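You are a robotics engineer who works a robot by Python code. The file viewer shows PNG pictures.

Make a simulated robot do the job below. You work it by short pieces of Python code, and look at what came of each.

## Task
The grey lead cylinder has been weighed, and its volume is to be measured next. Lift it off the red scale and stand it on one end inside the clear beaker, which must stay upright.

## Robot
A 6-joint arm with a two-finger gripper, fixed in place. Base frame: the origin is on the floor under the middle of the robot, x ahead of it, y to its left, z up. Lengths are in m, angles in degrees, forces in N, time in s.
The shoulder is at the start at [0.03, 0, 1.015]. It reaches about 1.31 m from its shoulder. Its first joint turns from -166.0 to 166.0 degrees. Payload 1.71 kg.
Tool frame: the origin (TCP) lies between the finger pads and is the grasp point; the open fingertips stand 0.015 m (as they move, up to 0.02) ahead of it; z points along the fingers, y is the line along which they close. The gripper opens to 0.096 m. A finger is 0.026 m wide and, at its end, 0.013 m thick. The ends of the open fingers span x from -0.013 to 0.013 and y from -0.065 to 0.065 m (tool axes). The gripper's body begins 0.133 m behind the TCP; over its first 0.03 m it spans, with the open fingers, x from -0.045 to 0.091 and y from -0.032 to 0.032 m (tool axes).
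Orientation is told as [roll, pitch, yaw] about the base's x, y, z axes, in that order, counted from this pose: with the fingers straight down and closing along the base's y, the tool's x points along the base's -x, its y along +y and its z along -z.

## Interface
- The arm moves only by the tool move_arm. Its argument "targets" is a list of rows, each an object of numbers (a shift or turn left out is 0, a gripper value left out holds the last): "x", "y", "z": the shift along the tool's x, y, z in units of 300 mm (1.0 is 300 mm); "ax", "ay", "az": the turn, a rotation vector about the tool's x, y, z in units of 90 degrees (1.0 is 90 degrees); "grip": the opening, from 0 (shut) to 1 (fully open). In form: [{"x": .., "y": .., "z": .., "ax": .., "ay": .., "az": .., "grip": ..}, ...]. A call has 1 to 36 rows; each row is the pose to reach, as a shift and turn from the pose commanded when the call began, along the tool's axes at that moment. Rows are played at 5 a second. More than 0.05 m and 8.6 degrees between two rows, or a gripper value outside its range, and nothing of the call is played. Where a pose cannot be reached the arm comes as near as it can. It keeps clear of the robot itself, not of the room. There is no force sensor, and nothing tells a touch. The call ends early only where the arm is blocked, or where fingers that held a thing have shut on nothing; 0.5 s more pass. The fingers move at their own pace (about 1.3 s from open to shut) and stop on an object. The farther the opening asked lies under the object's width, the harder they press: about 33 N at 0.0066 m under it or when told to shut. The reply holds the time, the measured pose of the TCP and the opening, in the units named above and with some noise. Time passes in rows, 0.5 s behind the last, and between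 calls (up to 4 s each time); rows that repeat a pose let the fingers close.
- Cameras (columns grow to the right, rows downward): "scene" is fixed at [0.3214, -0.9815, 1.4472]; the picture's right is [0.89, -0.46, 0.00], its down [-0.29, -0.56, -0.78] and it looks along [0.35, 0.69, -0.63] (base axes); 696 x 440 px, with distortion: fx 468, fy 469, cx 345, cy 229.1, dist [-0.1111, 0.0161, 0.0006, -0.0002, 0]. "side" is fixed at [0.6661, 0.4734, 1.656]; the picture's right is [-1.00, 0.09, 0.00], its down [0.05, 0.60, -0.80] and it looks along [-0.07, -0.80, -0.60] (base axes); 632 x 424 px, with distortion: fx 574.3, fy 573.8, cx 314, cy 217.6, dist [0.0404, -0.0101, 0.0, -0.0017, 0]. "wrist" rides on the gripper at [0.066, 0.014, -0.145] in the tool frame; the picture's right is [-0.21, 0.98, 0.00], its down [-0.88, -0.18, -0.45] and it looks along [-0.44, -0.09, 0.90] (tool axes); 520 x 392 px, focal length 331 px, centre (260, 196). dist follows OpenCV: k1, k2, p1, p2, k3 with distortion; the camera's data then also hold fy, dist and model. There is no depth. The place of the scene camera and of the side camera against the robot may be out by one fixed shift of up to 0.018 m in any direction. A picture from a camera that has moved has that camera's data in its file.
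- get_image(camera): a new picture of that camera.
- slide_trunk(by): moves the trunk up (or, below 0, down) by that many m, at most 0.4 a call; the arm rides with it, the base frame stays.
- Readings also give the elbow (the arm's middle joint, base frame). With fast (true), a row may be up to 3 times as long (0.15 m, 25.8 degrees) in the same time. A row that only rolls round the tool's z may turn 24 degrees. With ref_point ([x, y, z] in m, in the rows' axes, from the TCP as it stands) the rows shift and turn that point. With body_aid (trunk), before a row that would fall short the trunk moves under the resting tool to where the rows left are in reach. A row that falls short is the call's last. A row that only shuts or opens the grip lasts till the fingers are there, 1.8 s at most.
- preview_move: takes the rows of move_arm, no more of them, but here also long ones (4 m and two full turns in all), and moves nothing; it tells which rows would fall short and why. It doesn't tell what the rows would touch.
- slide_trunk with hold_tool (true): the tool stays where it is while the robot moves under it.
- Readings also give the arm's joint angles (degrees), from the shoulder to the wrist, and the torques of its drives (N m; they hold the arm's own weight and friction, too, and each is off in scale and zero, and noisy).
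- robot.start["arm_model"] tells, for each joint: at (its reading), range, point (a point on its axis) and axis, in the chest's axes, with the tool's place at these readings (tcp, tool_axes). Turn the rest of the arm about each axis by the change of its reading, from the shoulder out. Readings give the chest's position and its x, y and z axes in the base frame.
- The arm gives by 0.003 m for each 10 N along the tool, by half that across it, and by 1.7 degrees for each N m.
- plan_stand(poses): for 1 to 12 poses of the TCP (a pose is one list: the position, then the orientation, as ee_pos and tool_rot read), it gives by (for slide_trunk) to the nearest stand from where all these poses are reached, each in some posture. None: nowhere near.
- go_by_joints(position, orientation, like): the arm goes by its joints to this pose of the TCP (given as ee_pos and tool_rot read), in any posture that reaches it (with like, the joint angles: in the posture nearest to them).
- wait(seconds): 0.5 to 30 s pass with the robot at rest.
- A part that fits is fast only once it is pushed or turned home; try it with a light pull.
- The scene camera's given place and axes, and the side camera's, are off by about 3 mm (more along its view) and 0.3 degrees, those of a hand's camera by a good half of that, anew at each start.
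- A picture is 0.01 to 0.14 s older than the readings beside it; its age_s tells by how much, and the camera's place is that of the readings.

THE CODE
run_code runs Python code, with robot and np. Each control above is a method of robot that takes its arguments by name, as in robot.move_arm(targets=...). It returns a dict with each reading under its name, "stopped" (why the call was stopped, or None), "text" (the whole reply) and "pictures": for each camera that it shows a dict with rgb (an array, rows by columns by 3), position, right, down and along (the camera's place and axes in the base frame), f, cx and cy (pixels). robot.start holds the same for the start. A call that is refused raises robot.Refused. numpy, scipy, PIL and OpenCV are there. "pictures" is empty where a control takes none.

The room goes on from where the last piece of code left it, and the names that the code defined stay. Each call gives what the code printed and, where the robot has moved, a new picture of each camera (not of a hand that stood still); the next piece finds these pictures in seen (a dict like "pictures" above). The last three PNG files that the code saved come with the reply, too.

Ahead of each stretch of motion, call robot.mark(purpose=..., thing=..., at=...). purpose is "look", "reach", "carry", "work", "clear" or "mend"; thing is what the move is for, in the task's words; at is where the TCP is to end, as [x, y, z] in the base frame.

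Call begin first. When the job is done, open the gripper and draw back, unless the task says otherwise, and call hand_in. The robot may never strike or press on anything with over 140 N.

Request:
begin()

```text
The code runs in /workdir/runs/start0.
time: 0.0
ee_pos: [0.5172, -0.3238, 1.0915]
tool_rot: [0.1, 0.1, 0.0]
gripper_width: 0.0959
joint angles: [34.7, 4.2, 0.0, 110.5, 0.4, 89.3, -34.7]
joint torques: [-0.68, -15.74, 0.1, -24.36, -0.03, -0.06, 0.26]
elbow: [0.059, -0.0221, 1.5139]
trunk travel left (down, up): [-0.182, 0.208]
chest position: [0.0167, -0.0005, 1.0147]
chest axes: [[0.9999, 0.0002, -0.0156], [-0.0002, 1.0, 0.0], [0.0156, 0.0, 0.9999]]
at 0 s; pictures: scene, wrist, side
```

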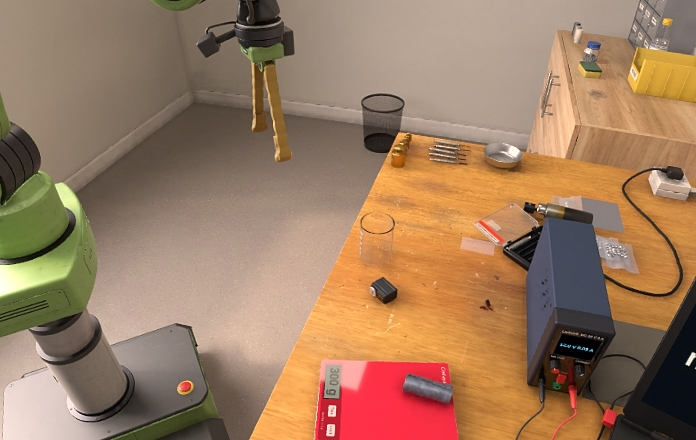

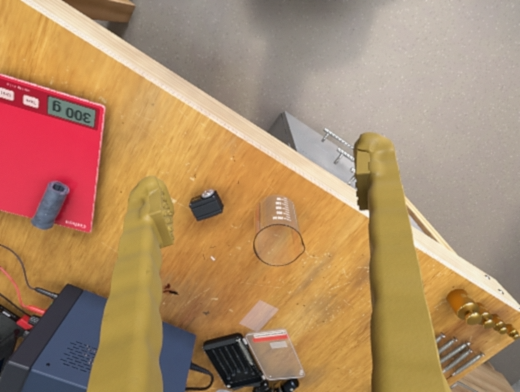

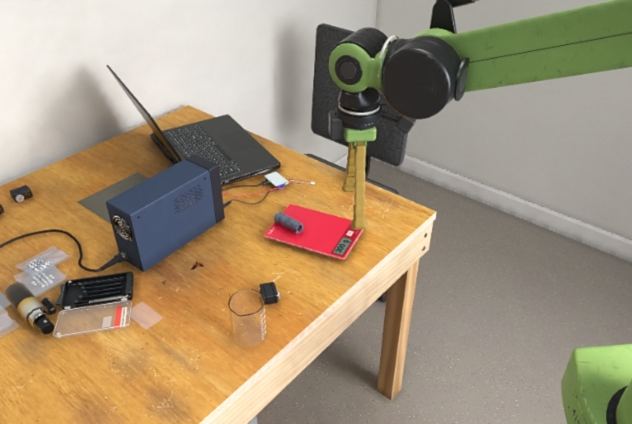

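```python
from PIL import Image
import cv2
S=robot.start
print({k:v for k,v in S.items() if k not in ('pictures','text')})
for k,p in S['pictures'].items():
    print(k,{a:b for a,b in p.items() if a!='rgb'})
def crop(p,x0,y0,x1,y1,s,name):
    im=Image.fromarray(p['rgb'][y0:y1,x0:x1]).resize(((x1-x0)*s,(y1-y0)*s),Image.BICUBIC); im.save(name)
P=S['pictures']
crop(P['scene'],380,350,480,430,9,'a.png')
crop(P['side'],250,190,350,270,9,'b.png')
crop(P['wrist'],10,160,110,240,9,'c.png')
```

```text
{'stopped': None, 'time': 0.0, 'ee_pos': [0.5172, -0.3238, 1.0915], 'tool_rot': [0.1, 0.1, 0.0], 'gripper_width': 0.0959, 'joint angles': [34.7, 4.2, 0.0, 110.5, 0.4, 89.3, -34.7], 'joint torques': [-0.68, -15.74, 0.1, -24.36, -0.03, -0.06, 0.26], 'elbow': [0.059, -0.0221, 1.5139], 'trunk travel left (down, up)': [-0.182, 0.208], 'chest position': [0.0167, -0.0005, 1.0147], 'chest axes': [[0.9999, 0.0002, -0.0156], [-0.0002, 1.0, 0.0], [0.0156, 0.0, 0.9999]], 'arm_model': {'at': [34.68, 4.16, 0.0, 110.49, 0.43, 89.29, -34.69], 'range': [[-164.0, 164.0], [-52.0, 84.0], [0.0, 0.0], [28.0, 167.0], [-164.0, 164.0], [-115.0, 115.0], [-172.0, 172.0]], 'point': [[0.0169, 0.0, -0.1774], [0.0141, 0.0, 0.0006], [0.0207, -0.0062, 0.1501], [0.0361, -0.0206, 0.4989], [0.3935, -0.2662, 0.3432], [0.4757, -0.3231, 0.3445], [0.4777, -0.3231, 0.2795]], 'axis': [[0.0156, 0.0, -0.9999], [0.0, 0.0, 0.0], [0.0, 0.0, 0.0], [0.0, 0.0, 0.0], [0.8222, -0.569, 0.0128], [0.5688, 0.8223, 0.0164], [0.0302, -0.0009, -0.9996]], 'slides': [False, False, False, False, False, False, False], 'tcp': [0.4833, -0.3233, 0.0926], 'tool_axes': [[-0.9996, 0.0, -0.0302], [0.0, 1.0, -0.0009], [0.0302, -0.0009, -0.9996]]}}
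scene {'position': array([ 0.3214, -0.9815,  1.4472]), 'right': array([ 0.8897, -0.4565,  0.    ]), 'down': array([-0.2881, -0.5615, -0.7757]), 'along': array([ 0.3541,  0.6901, -0.6311]), 'f': 468.0, 'cx': 345.0, 'cy': 229.1, 'fy': 469.0, 'dist': array([-0.1111,  0.0161,  0.0006, -0.0002,  0.    ]), 'model': 'radial', 'age_s': 0.068}
wrist {'position': array([ 0.4516, -0.3092,  1.2371]), 'right': array([ 0.2055,  0.9787, -0.0017]), 'down': array([ 0.8772, -0.1834,  0.4437]), 'along': array([ 0.4339, -0.0927, -0.8962]), 'f': 331.3, 'cx': 260.0, 'cy': 196.0, 'age_s': 0.03}
side {'position': array([0.6661, 0.4734, 1.656 ]), 'right': array([-0.9961,  0.0886,  0.    ]), 'down': array([ 0.0531,  0.5964, -0.801 ]), 'along': array([-0.071 , -0.7978, -0.5987]), 'f': 574.3, 'cx': 314.0, 'cy': 217.6, 'fy': 573.8, 'dist': array([ 0.0404, -0.0101,  0.    , -0.0017,  0.    ]), 'model': 'radial', 'age_s': 0.111}
at 0 s; pictures: a.png, b.png, c.png
```

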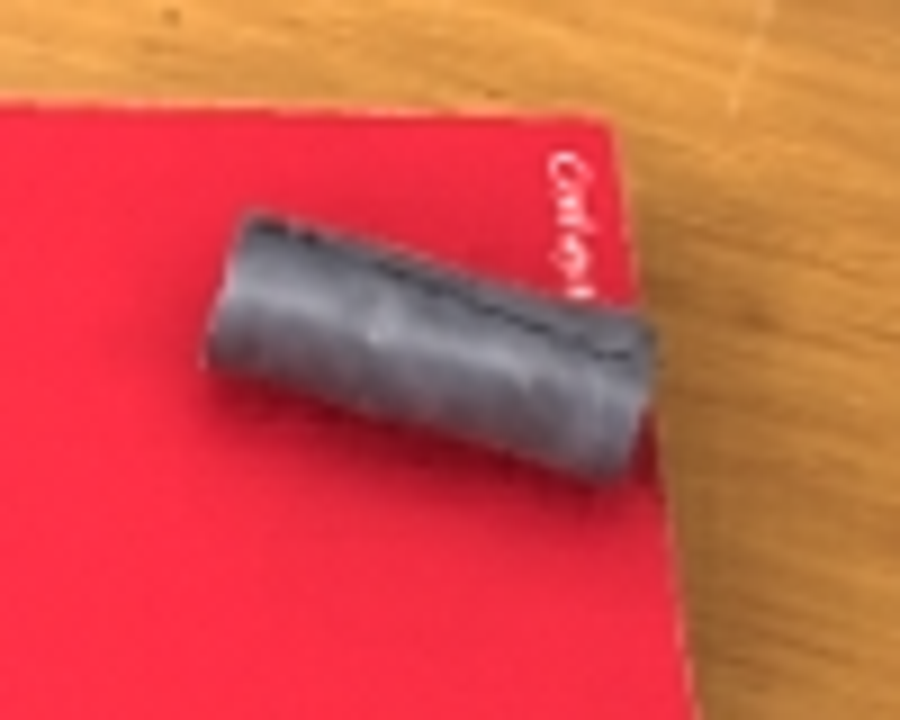

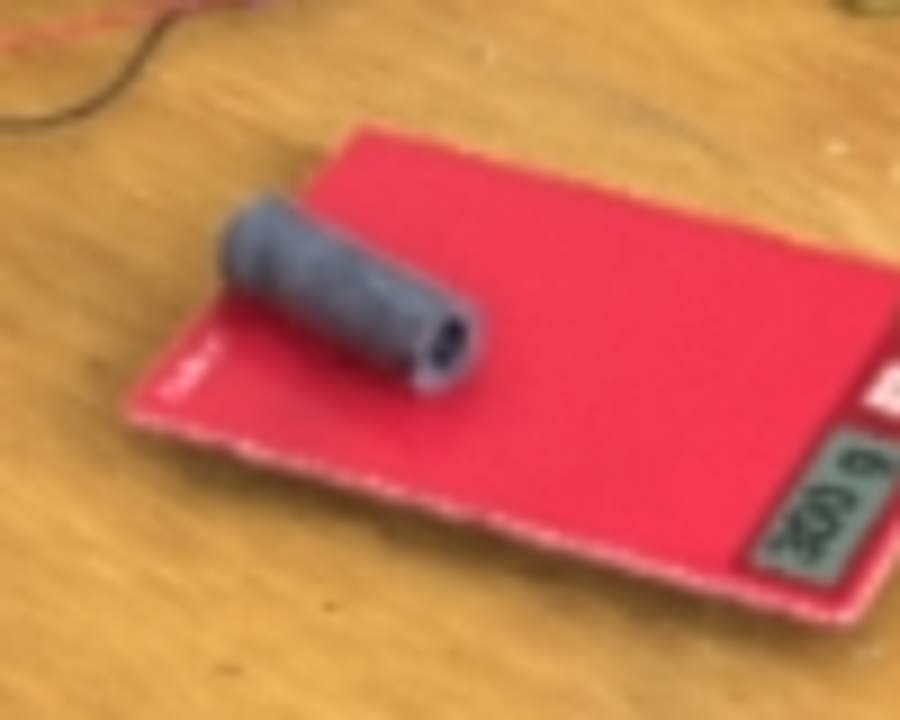

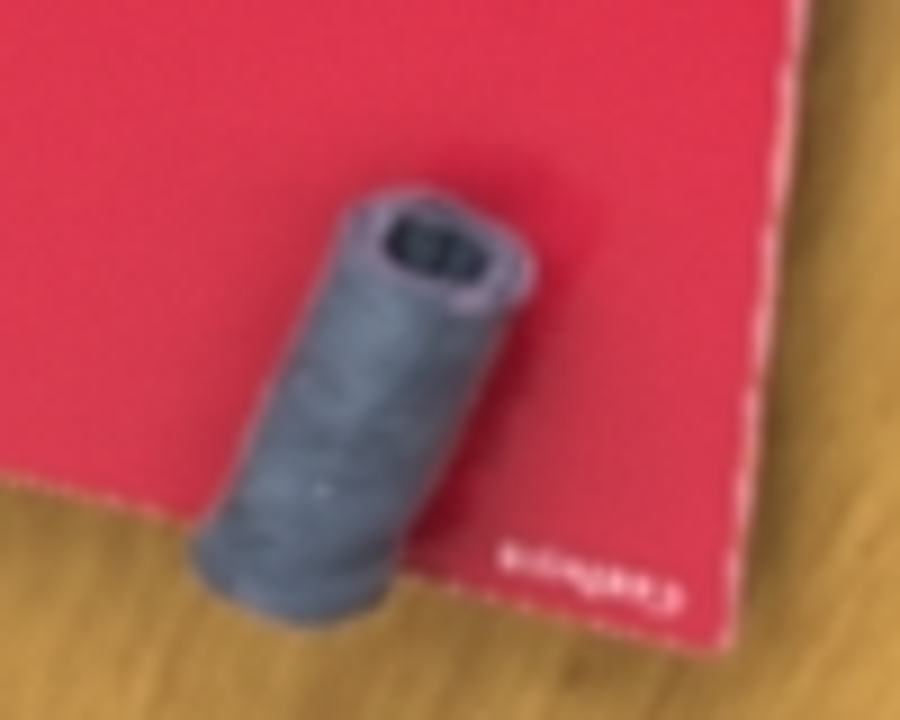

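```python
crop(P['scene'],335,200,425,310,8,'a.png')
crop(P['side'],205,270,305,360,9,'b.png')
crop(P['wrist'],180,180,320,280,7,'c.png')
```

```text
at 0 s; pictures: a.png, b.png, c.png
```

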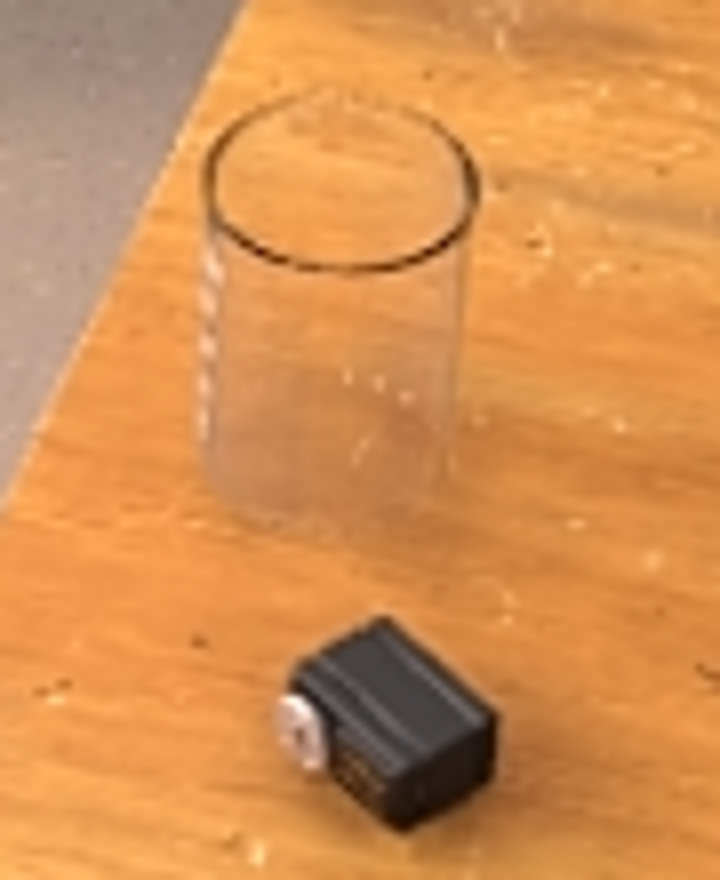

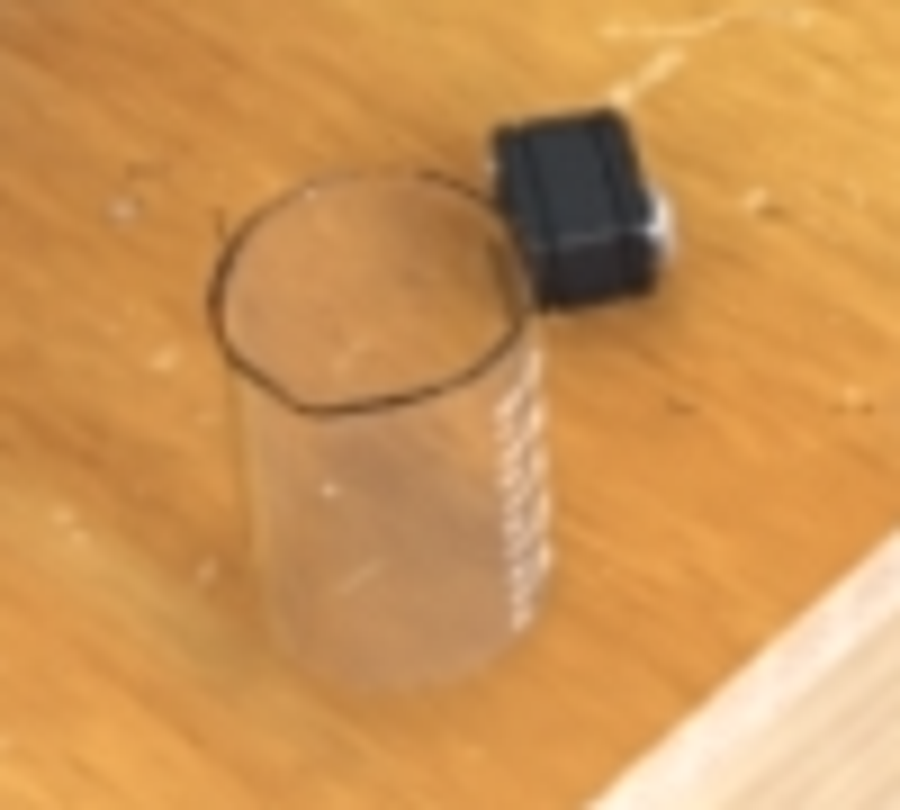

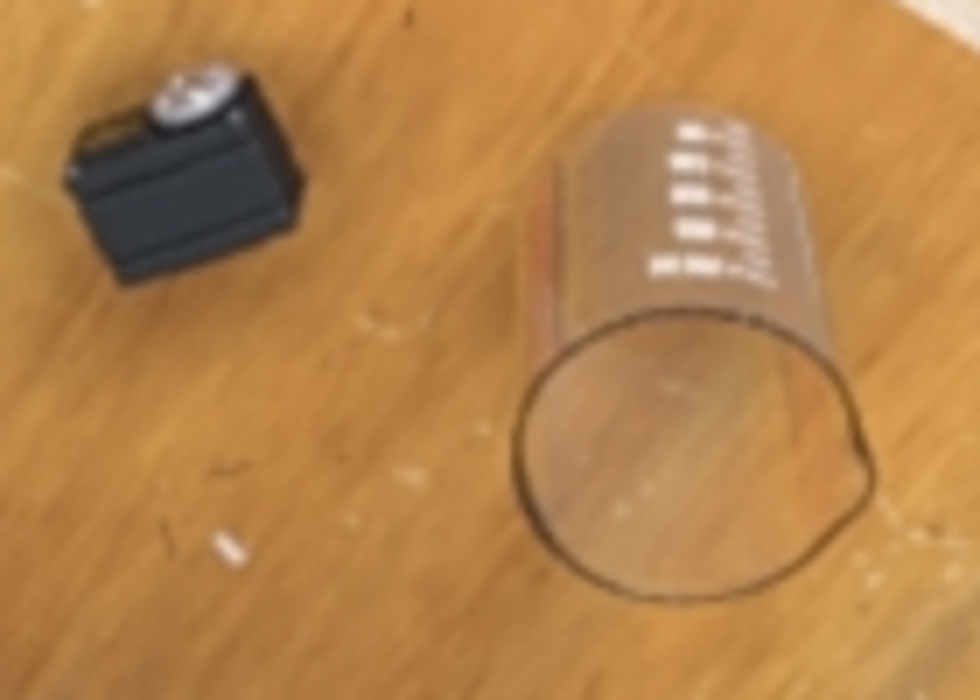

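```python
from scipy.spatial.transform import Rotation as Rot
from scipy.optimize import least_squares
def Kd(p):
    K=np.array([[p['f'],0,p['cx']],[0,p.get('fy',p['f']),p['cy']],[0,0,1.]]); return K,np.array(p.get('dist',np.zeros(5)),float)
def Rc(p):
    R=np.array([p['right'],p['down'],p['along']]); u,_,vt=np.linalg.svd(R); return u@vt
def ray(p,uv):
    K,d=Kd(p); n=cv2.undistortPoints(np.array([[uv]],float),K,d)[0,0]
    v=Rc(p).T@np.array([n[0],n[1],1]); return v/np.linalg.norm(v)
def proj(p,X,sh=0):
    K,d=Kd(p); X=np.atleast_2d(X).astype(float); Xc=(X-(p['position']+sh))@Rc(p).T
    return cv2.projectPoints(Xc,np.zeros(3),np.zeros(3),K,d)[0][:,0]
def tri(obs):
    A=np.zeros((3,3));b=np.zeros(3)
    for p,uv in obs:
        v=ray(p,uv);M=np.eye(3)-np.outer(v,v);A+=M;b+=M@p['position']
    X=np.linalg.solve(A,b)
    return X,[np.round(proj(p,X)[0]-uv,1) for p,uv in obs]
def onz(p,uv,z):
    v=ray(p,uv);return p['position']+v*(z-p['position'][2])/v[2]
def c(x0,y0,s,u,v): return np.array([x0+(u+.5)/s-.5,y0+(v+.5)/s-.5])
F={
'scalecorner':dict(scene=c(380,350,9,612,120),side=c(250,190,9,122,412),wrist=c(10,160,9,730,655)),
'cylend_near':dict(scene=c(380,350,9,230,290),side=c(250,190,9,448,342),wrist=c(10,160,9,437,248)),
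'rim':dict(scene=c(335,200,8,342,185),side=c(205,270,9,370,287),wrist=c(180,180,7,688,456)),
'servo':dict(scene=c(335,200,8,298,732),wrist=c(180,180,7,194,92)),
}
for k,f in F.items():
    print(k,tri([(P[n],uv) for n,uv in f.items()]))
    if 'side' in f: print('  fixed',tri([(P[n],uv) for n,uv in f.items() if n!='wrist']))
crop(P['scene'],230,90,320,180,9,'a.png')
crop(P['side'],310,160,400,270,8,'b.png')
crop(P['wrist'],0,60,200,260,5,'c.png')
```

```text
scalecorner (array([ 0.69023417, -0.64609314,  0.77028763]), [array([-0.3,  1.2]), array([ 1.1, -0.3]), array([1.7, 2. ])])
  fixed (array([ 0.69248847, -0.6444229 ,  0.77050036]), [array([ 0.2, -0.1]), array([0.2, 0.1])])
cylend_near (array([ 0.59922897, -0.65023995,  0.7846452 ]), [array([-0.7,  1.3]), array([ 1.4, -0.2]), array([1.8, 3.1])])
  fixed (array([ 0.60202298, -0.64901017,  0.78499719]), [array([ 0.4, -0.1]), array([0.3, 0.1])])
rim (array([ 0.72538276, -0.34023491,  0.84759675]), [array([0. , 0.9]), array([1.5, 0.4]), array([0.8, 2.7])])
  fixed (array([ 0.72703156, -0.33925535,  0.84919719]), [array([ 0.5, -0.2]), array([0.6, 0.2])])
servo (array([ 0.65788358, -0.43763406,  0.76953252]), [array([-0.9,  0.6]), array([0.2, 1.4])])
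at 0 s; pictures: a.png, b.png, c.png
```

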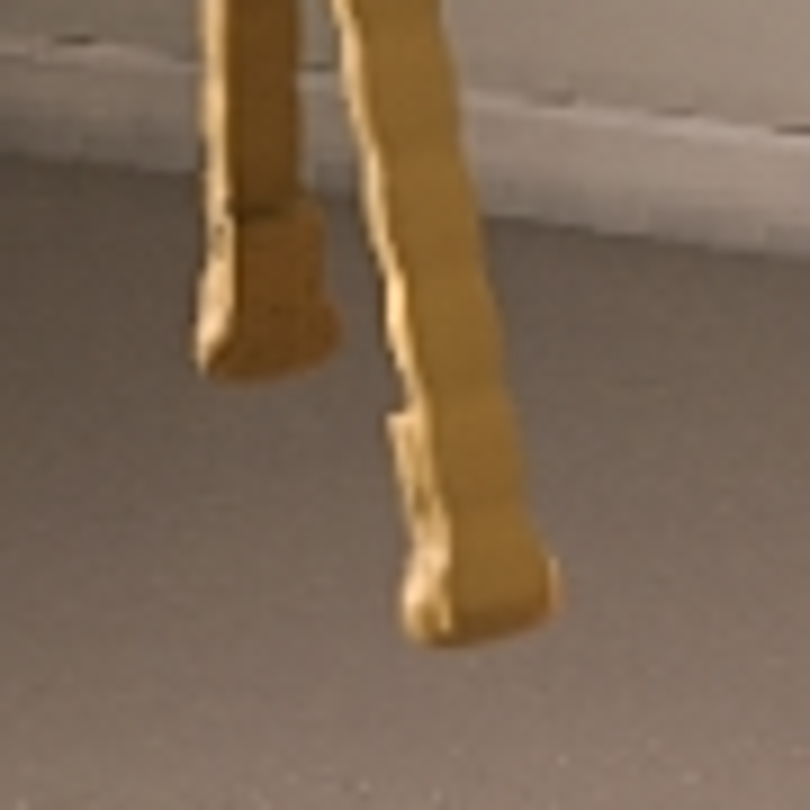

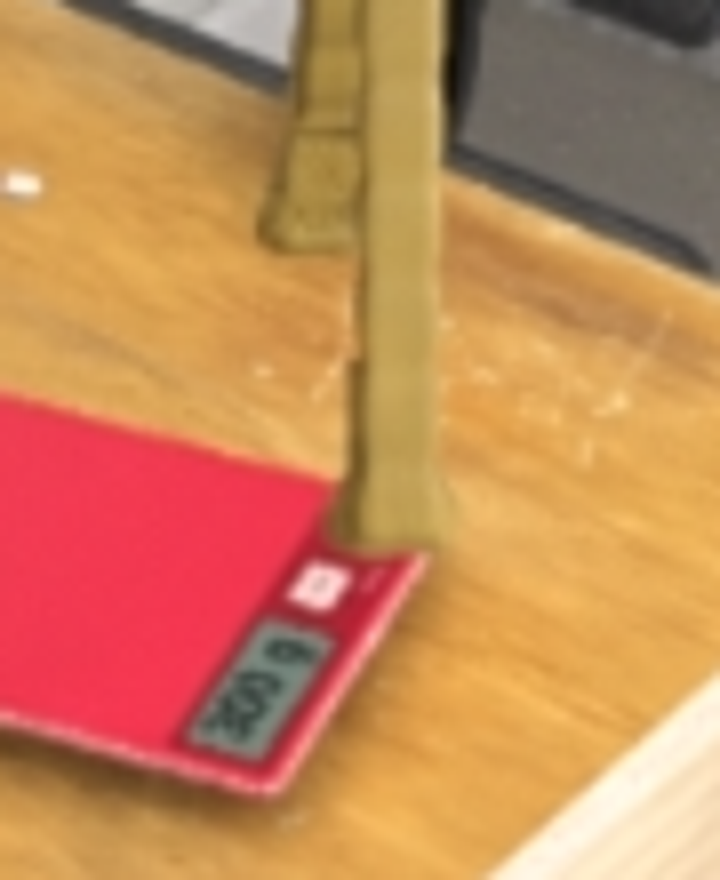

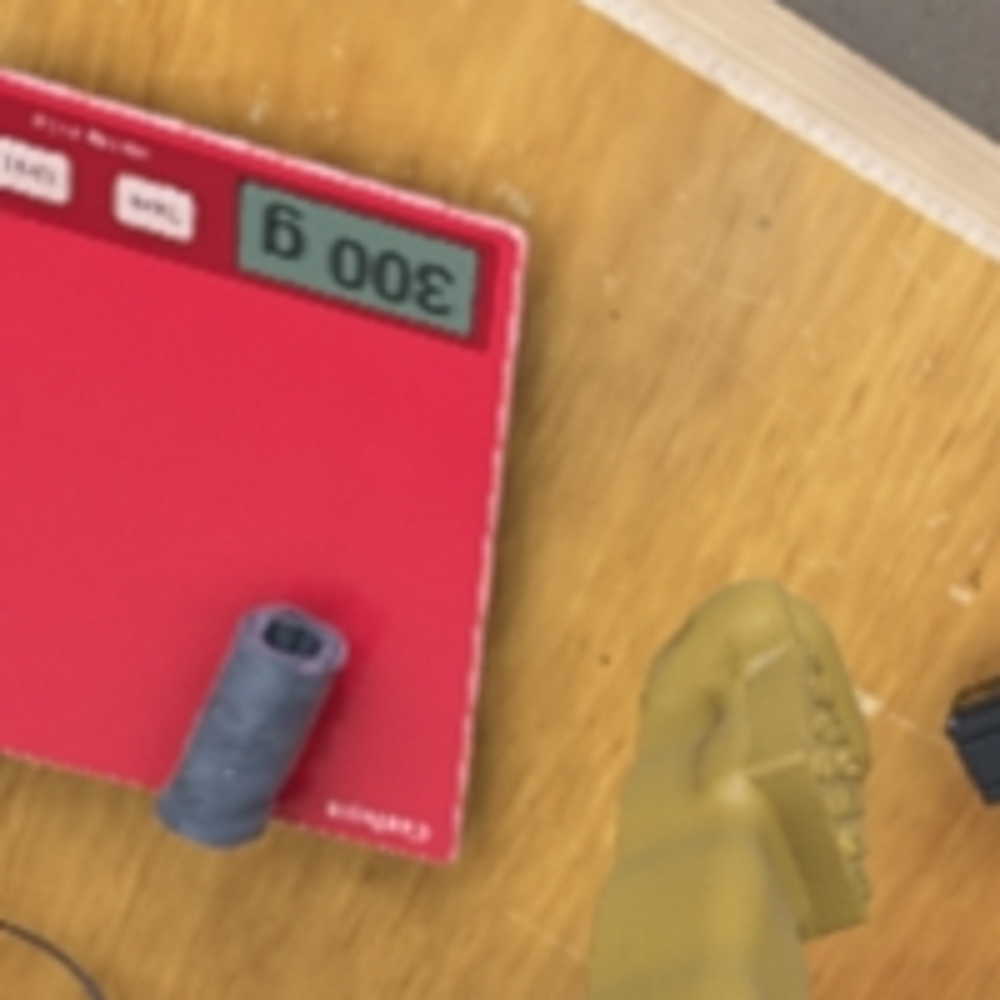

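```python
print(tri([(P['scene'],c(230,90,9,270,372)),(P['side'],c(310,160,8,392,543))]))
print(tri([(P['scene'],c(230,90,9,482,628)),(P['side'],c(310,160,8,318,243))]))
def overlay(p,box,s,curves,name,sh=0):
    x0,y0,x1,y1=box
    im=np.array(Image.fromarray(p['rgb'][y0:y1,x0:x1]).resize(((x1-x0)*s,(y1-y0)*s),Image.BICUBIC))
    for X in curves:
        uv=(proj(p,X,sh)-[x0,y0]+.5)*s-.5
        if len(uv)==1: cv2.circle(im,tuple(int(a) for a in uv[0]),3,(0,255,255),-1)
        else: cv2.polylines(im,[np.round(uv*16).astype(np.int32)],False,(0,255,0),1,cv2.LINE_AA,4)
    Image.fromarray(im).save(name)
T=np.array(S['ee_pos'])
cur=[]
for sg in (1,-1):
    cur.append(T+np.array([[-.013,sg*.048,-.015],[.013,sg*.048,-.015],[.013,sg*.061,-.015],[-.013,sg*.061,-.015],[-.013,sg*.048,-.015]]))
    cur.append(T+np.array([[0,sg*.048,0]]))
overlay(P['scene'],(230,90,320,180),9,cur,'a.png')
overlay(P['side'],(310,160,400,270),8,cur,'b.png')
overlay(P['wrist'],(100,100,440,300),3,cur,'c.png')
```

```text
(array([ 0.52411078, -0.26809786,  1.07380198]), [array([ 1.1, -0.2]), array([1.2, 0.2])])
(array([ 0.5247382 , -0.3780665 ,  1.07472353]), [array([ 1. , -0.2]), array([0.9, 0.2])])
at 0 s; pictures: a.png, b.png, c.png
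```

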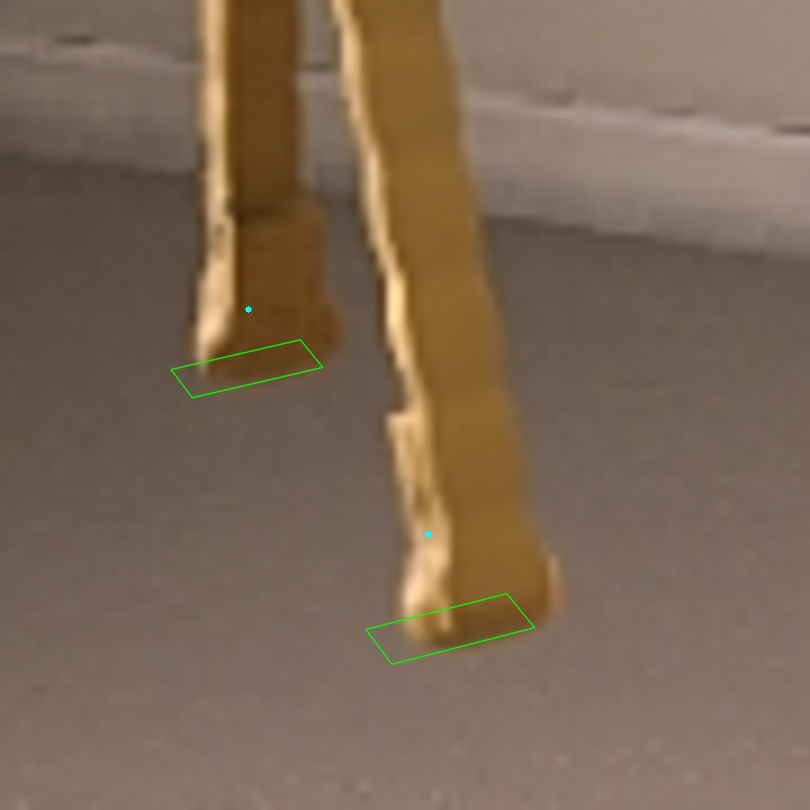

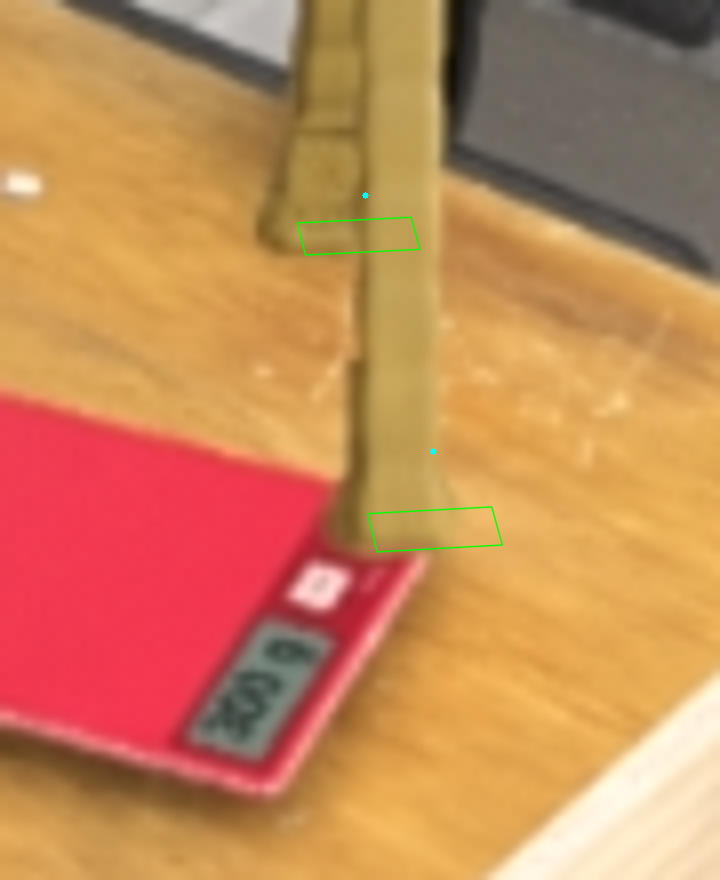

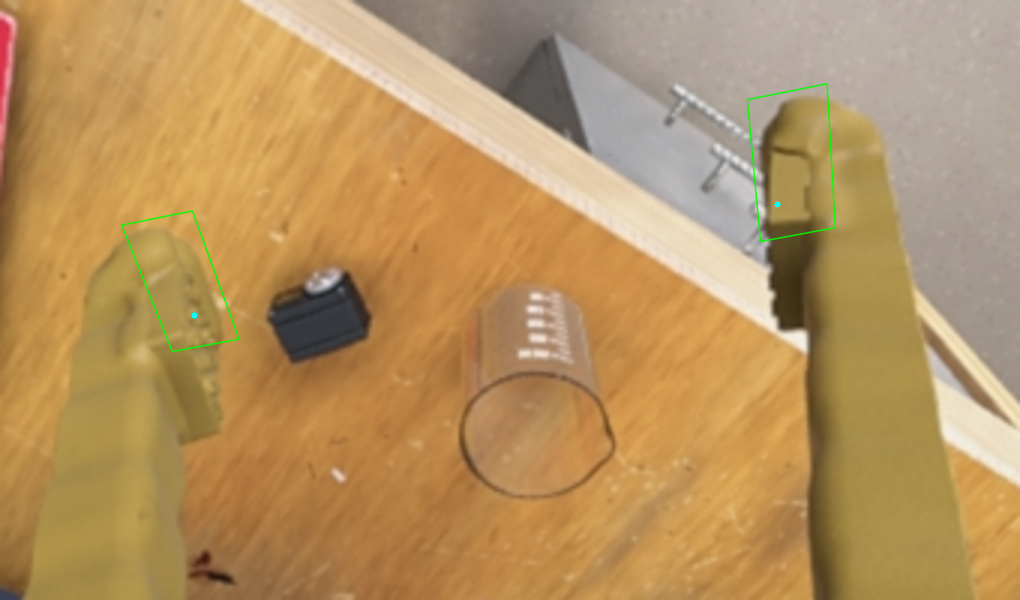

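```python
def avg(cam,n=8):
    L=[robot.get_image(camera=cam)['pictures'][cam] for _ in range(n)]
    p=dict(L[-1]); p['rgb']=np.clip(np.mean([l['rgb'].astype(float) for l in L],0)+.5,0,255).astype(np.uint8)
    for k in ('position','right','down','along'): p[k]=np.mean([l[k] for l in L],0)
    return p
A0={k:avg(k,5) for k in ('scene','side','wrist')}
crop(A0['scene'],230,120,696,440,3,'a.png')
crop(A0['side'],100,140,460,424,3,'b.png')
crop(A0['wrist'],0,0,520,392,2,'c.png')
```

```text
at 0 s; pictures: a.png, b.png, c.png
```

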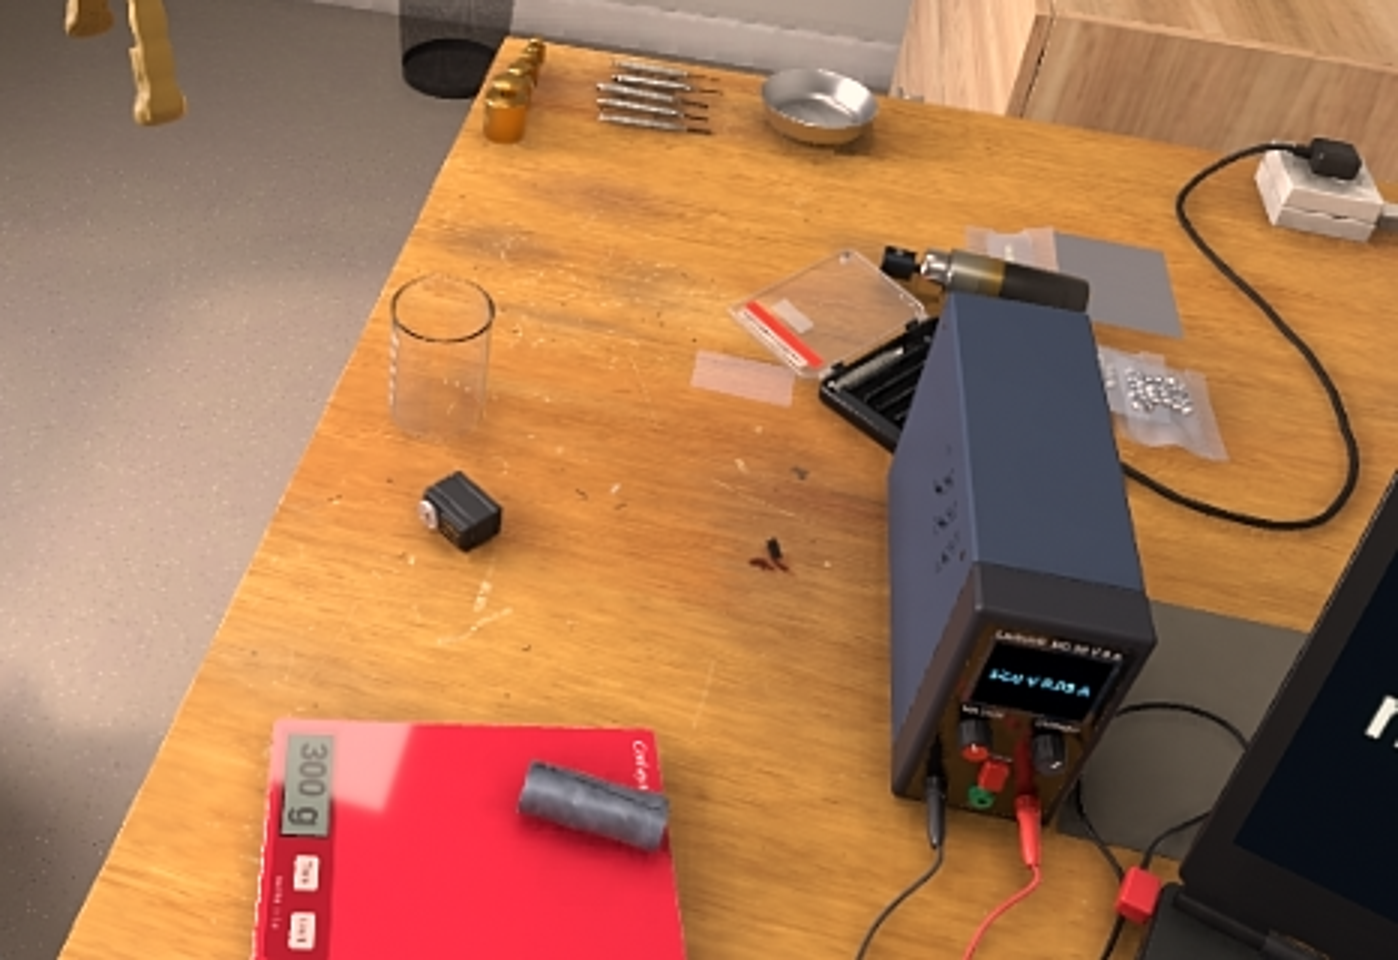

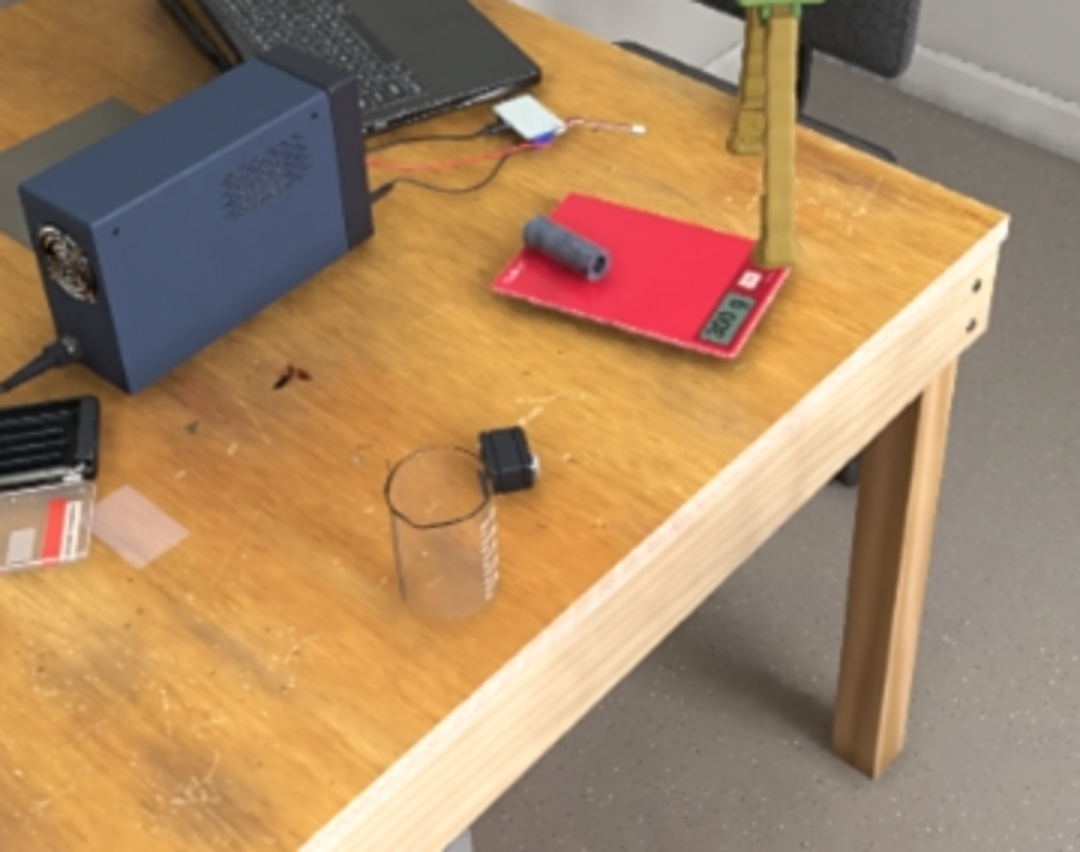

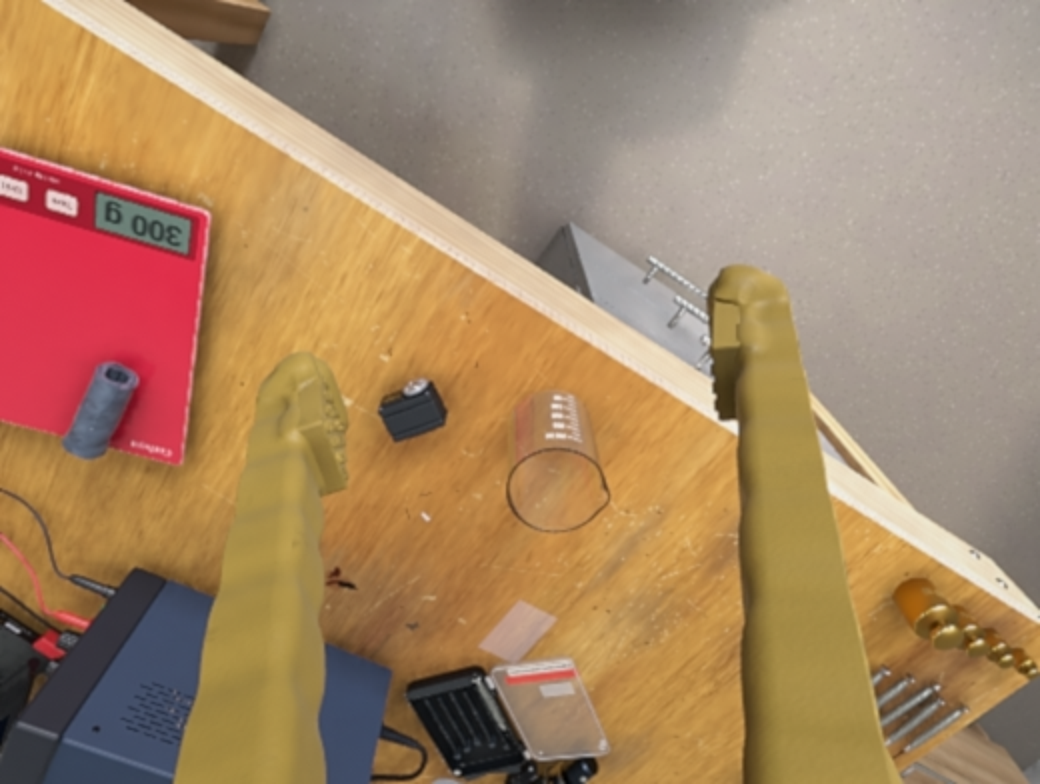

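```python
sc=lambda u,v:c(230,120,3,u,v); sd=lambda u,v:c(100,140,3,u,v); wr=lambda u,v:c(0,0,2,u,v)
F.update({
't1':dict(scene=sc(692,386),side=sd(188,533),wrist=wr(521,600)),
't2':dict(scene=sc(698,351),side=sd(139,568),wrist=wr(556,619)),
't3':dict(scene=sc(790,406),side=sd(128,485),wrist=wr(479,646)),
't4':dict(scene=sc(799,472),side=sd(192,428),wrist=wr(413,626)),
't5':dict(scene=sc(616,489),side=sd(356,459),wrist=wr(425,517)),
't6':dict(scene=sc(526,648),side=sd(560,352),wrist=wr(241,383)),
'scale2':dict(scene=sc(275,719),side=sd(735,358),wrist=wr(210,211)),
'tipL':dict(scene=c(230,90,9,272,366),side=c(310,160,8,392,533)),
'tipR':dict(scene=c(230,90,9,482,626),side=c(310,160,8,318,236)),
})
known={'tipL':T+[0,.0545,-.015],'tipR':T+[0,-.0545,-.015]}
def adj(p,x):
    q=dict(p); R=Rc(p)@Rot.from_rotvec(x[3:6]).as_matrix().T
    q['position']=p['position']+x[:3]; q['right'],q['down'],q['along']=R; return q
names=list(F)
X0=np.array([tri([(A0[n],uv) for n,uv in F[k].items()])[0] for k in names])
def cams(x):
    return dict(scene=adj(A0['scene'],np.r_[x[0:3]+x[18:21],x[3:6]]),side=adj(A0['side'],np.r_[x[6:9]+x[18:21],x[9:12]]),wrist=adj(A0['wrist'],x[12:18]))
def res(x):
    C=cams(x); X=x[22:].reshape(-1,3); r=[]
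    for k,Xi in zip(names,X):
        for n,uv in F[k].items(): r+=list((proj(C[n],Xi)[0]-uv)/.5)
        if k in known: r+=list((Xi-known[k])/.0015)
        if k[0]=='t' and k[1].isdigit(): r.append((Xi[2]-x[21])/.0007)
    r+=list(x[0:3]/.003)+list(x[6:9]/.003)+list(x[3:6]/.004)+list(x[9:12]/.004)+list(x[12:15]/.0015)+list(x[15:18]/.003)+list(x[18:21]/.01)
    return np.array(r)
o=least_squares(res,np.r_[np.zeros(21),.75,X0.ravel()],x_scale=.003)
print(o.cost,np.round(o.x[:22],4))
C=cams(o.x); BA=o.x.copy()
for k,X in zip(names,o.x[22:].reshape(-1,3)): print(k,np.round(X,4))
zt=o.x[21]
print('edge',[np.round(onz(C['scene'],sc(*u),zt),3) for u in [(60,955),(270,520),(505,38)]],np.round(onz(C['side'],sd(1008,215),zt),3))
print('scale',[np.round(onz(C['side'],sd(*u),.771),3) for u in [(491,288),(571,192),(735,358),(792,267)]])
print('psu',tri([(C['scene'],sc(950,293)),(C['side'],sd(90,222)),(C['wrist'],wr(391,671))]),onz(C['side'],sd(372,234),zt))
```

```text
281.20901601618306 [ 2.300e-03 -1.700e-03  4.000e-04  1.480e-02 -5.300e-03  3.000e-04
 -3.600e-03  7.000e-04 -9.000e-04 -9.000e-04 -1.440e-02 -2.000e-03
  1.900e-03 -0.000e+00 -7.000e-04  1.000e-04 -5.100e-03 -3.800e-03
 -1.400e-02 -1.160e-02 -5.300e-03  7.647e-01]
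scalecorner [ 0.6862 -0.6468  0.7723]
cylend_near [ 0.5956 -0.6511  0.7846]
rim [ 0.7195 -0.3412  0.8546]
servo [ 0.6566 -0.4372  0.7717]
t1 [ 0.9005 -0.4056  0.7639]
t2 [ 0.93   -0.3766  0.7643]
t3 [ 0.95   -0.4585  0.7641]
t4 [ 0.9107 -0.5147  0.7638]
t5 [ 0.7871 -0.4678  0.7637]
t6 [ 0.6369 -0.5692  0.7683]
scale2 [ 0.4984 -0.5391  0.7705]
tipL [ 0.5164 -0.2685  1.0776]
tipR [ 0.5164 -0.3788  1.0763]
edge [array([ 0.338, -0.618,  0.765]), array([ 0.562, -0.389,  0.765]), array([1.079, 0.137, 0.765])] [ 0.238 -0.709  0.765]
scale [array([ 0.685, -0.648,  0.771]), array([ 0.612, -0.777,  0.771]), array([ 0.498, -0.54 ,  0.771]), array([ 0.436, -0.649,  0.771])]
psu (array([ 0.94079249, -0.54251045,  0.89168476]), [array([-15.8,  14.2]), array([11.2, 16.8]), array([-12. ,  52.8])]) [ 0.78559763 -0.74227042  0.76469163]
at 0 s; pictures: none, as the robot has not moved
```

```python
for k in names:
    print(k,tri([(A0[n],uv) for n,uv in F[k].items()]))
for k in A0: print(k,A0[k]['position'],A0[k]['along'])
```

```text
scalecorner (array([ 0.69023417, -0.64609314,  0.77028763]), [array([-0.3,  1.2]), array([ 1.1, -0.3]), array([1.7, 2. ])])
cylend_near (array([ 0.59922897, -0.65023995,  0.7846452 ]), [array([-0.7,  1.3]), array([ 1.4, -0.2]), array([1.8, 3.1])])
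rim (array([ 0.72538276, -0.34023491,  0.84759675]), [array([0. , 0.9]), array([1.5, 0.4]), array([0.8, 2.7])])
servo (array([ 0.65788358, -0.43763406,  0.76953252]), [array([-0.9,  0.6]), array([0.2, 1.4])])
t1 (array([ 0.90869614, -0.4043641 ,  0.75346914]), [array([-0. ,  0.8]), array([0.9, 0.3]), array([0.6, 1.7])])
t2 (array([ 0.93826291, -0.37472106,  0.75404218]), [array([0.2, 0.8]), array([ 0.9, -0. ]), array([1. , 1.2])])
t3 (array([ 0.9584804 , -0.45721378,  0.75433103]), [array([-0.2,  1.1]), array([ 0.5, -0.2]), array([0.9, 1.3])])
t4 (array([ 0.91865896, -0.5139364 ,  0.75453342]), [array([0.2, 1.1]), array([ 1. , -0.2]), array([1.3, 1.3])])
t5 (array([ 0.793527  , -0.46748973,  0.75514373]), [array([-0.,  1.]), array([1.1, 0. ]), array([1.1, 1.9])])
t6 (array([ 0.63999074, -0.56630559,  0.77112675]), [array([-7.2,  5.9]), array([-0.3, -2.6]), array([5.4, 8.3])])
scale2 (array([ 0.50101867, -0.53878926,  0.77061464]), [array([-1. ,  0.9]), array([ 1.1, -0.2]), array([1.6, 3.4])])
tipL (array([ 0.52416541, -0.26925168,  1.07555851]), [array([ 1.1, -0.2]), array([1.1, 0.2])])
tipR (array([ 0.52450667, -0.37921393,  1.07581776]), [array([ 1.1, -0.2]), array([0.9, 0.2])])
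scene [ 0.3214 -0.9815  1.4472] [ 0.3541  0.6901 -0.6311]
side [0.6661 0.4734 1.656 ] [-0.071  -0.7978 -0.5987]
wrist [ 0.4516 -0.3092  1.2371] [ 0.4339 -0.0927 -0.8962]
at 0 s; pictures: none, as the robot has not moved
```

```python
F.pop('t6'); names=list(F)
X0=np.array([tri([(A0[n],uv) for n,uv in F[k].items()])[0] for k in names])
o=least_squares(res,np.r_[np.zeros(21),.75,X0.ravel()],x_scale=.003)
print(o.cost,np.round(o.x[:22],4))
C=cams(o.x); BA=o.x.copy()
for k,X in zip(names,o.x[22:].reshape(-1,3)): print(k,np.round(X,4))
zt=o.x[21]
print('edge',[np.round(onz(C['scene'],sc(*u),zt),3) for u in [(60,955),(270,520),(505,38)]],np.round(onz(C['side'],sd(1008,215),zt),3))
print('scale',[np.round(onz(C['side'],sd(*u),.771),3) for u in [(491,288),(571,192),(735,358),(792,267)]])
print('psu',tri([(C['scene'],sc(950,293)),(C['side'],sd(90,222))]),onz(C['side'],sd(372,234),zt))
th=np.linspace(0,2*np.pi,181)
def circ(cen,r,ax=(0,0,1)):
    ax=np.array(ax,float);ax/=np.linalg.norm(ax);u=np.cross(ax,[0,0,1] if abs(ax[2])<.9 else [0,1,0]);u/=np.linalg.norm(u);v=np.cross(ax,u)
    return np.array(cen)+r*(np.outer(np.cos(th),u)+np.outer(np.sin(th),v))
rimpts=dict(
scene=[c(335,200,8,*u) for u in [(208,185),(225,232),(280,262),(345,269),(410,260),(460,228),(475,185),(450,130),(240,128)]],
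side=[c(205,270,9,*u) for u in [(215,305),(232,245),(280,198),(440,176),(490,200),(524,310),(480,365),(420,395),(228,348)]],
wrist=[c(180,180,7,*u) for u in [(517,455),(535,385),(600,329),(690,312),(780,329),(840,385),(545,535),(610,588),(690,602),(770,582)]])
def dcurve(uv,cv):
    a=cv[:-1];b=cv[1:];d=b-a;t=np.clip(((uv-a)*d).sum(1)/((d*d).sum(1)+1e-12),0,1);e=uv-(a+t[:,None]*d);i=np.argmin((e*e).sum(1))
    return np.linalg.norm(e[i])*np.sign(d[i,0]*e[i,1]-d[i,1]*e[i,0])
def rr(x): return [dcurve(uv,proj(C[n],circ(x[:3],x[3]))) for n in rimpts for uv in rimpts[n]]
ob=least_squares(rr,[.72,-.34,.85,.034],x_scale=.001);print(ob.x,np.round(ob.fun,1))
B=ob.x
cur=[circ(B[:3],B[3]),circ([B[0],B[1],zt],B[3]-.001)]
overlay(C['scene'],(335,200,425,310),8,cur,'a.png');overlay(C['side'],(205,270,305,360),9,cur,'b.png');overlay(C['wrist'],(230,180,330,280),9,cur,'c.png')
```

```text
4.239728934073329 [ 9.000e-04 -2.000e-04  0.000e+00  9.000e-04  1.300e-03 -2.600e-03
 -1.500e-03  2.000e-04 -0.000e+00 -1.000e-03 -2.200e-03 -1.100e-03
  3.000e-04  2.000e-04 -0.000e+00  8.000e-04  3.000e-04  3.000e-04
 -7.500e-03  9.000e-04  2.000e-04  7.567e-01]
scalecorner [ 0.6847 -0.6447  0.7722]
cylend_near [ 0.5939 -0.6488  0.7861]
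rim [ 0.7195 -0.3398  0.8499]
servo [ 0.6549 -0.4364  0.7699]
t1 [ 0.902  -0.4039  0.7564]
t2 [ 0.9318 -0.3746  0.7566]
t3 [ 0.9519 -0.4568  0.7567]
t4 [ 0.9122 -0.5133  0.7567]
t5 [ 0.7877 -0.4668  0.757 ]
scale2 [ 0.4963 -0.5376  0.772 ]
tipL [ 0.5171 -0.269   1.0764]
tipR [ 0.5172 -0.3788  1.0766]
edge [array([ 0.34 , -0.609,  0.757]), array([ 0.565, -0.382,  0.757]), array([1.074, 0.127, 0.757])] [ 0.227 -0.724  0.757]
scale [array([ 0.684, -0.644,  0.771]), array([ 0.611, -0.775,  0.771]), array([ 0.495, -0.538,  0.771]), array([ 0.432, -0.649,  0.771])]
psu (array([ 0.96070454, -0.55078294,  0.92470187]), [array([ 0.7, -0.5]), array([0.6, 0.5])]) [ 0.78613656 -0.74788865  0.75668442]
[ 0.71910977 -0.33987685  0.8511213   0.03489912] [-0.3  0.6  0.4 -0.1  0.  -0.1 -0.2  0.8 -0.3 -0.4 -0.3  0.2  0.2 -0.
 -0.3  0.1  0.3  0.  -0.5  0.3  0.3 -0.3  0.1 -0.3 -0.5  0.3  0.4  0.1]
at 0 s; pictures: a.png, b.png, c.png
```

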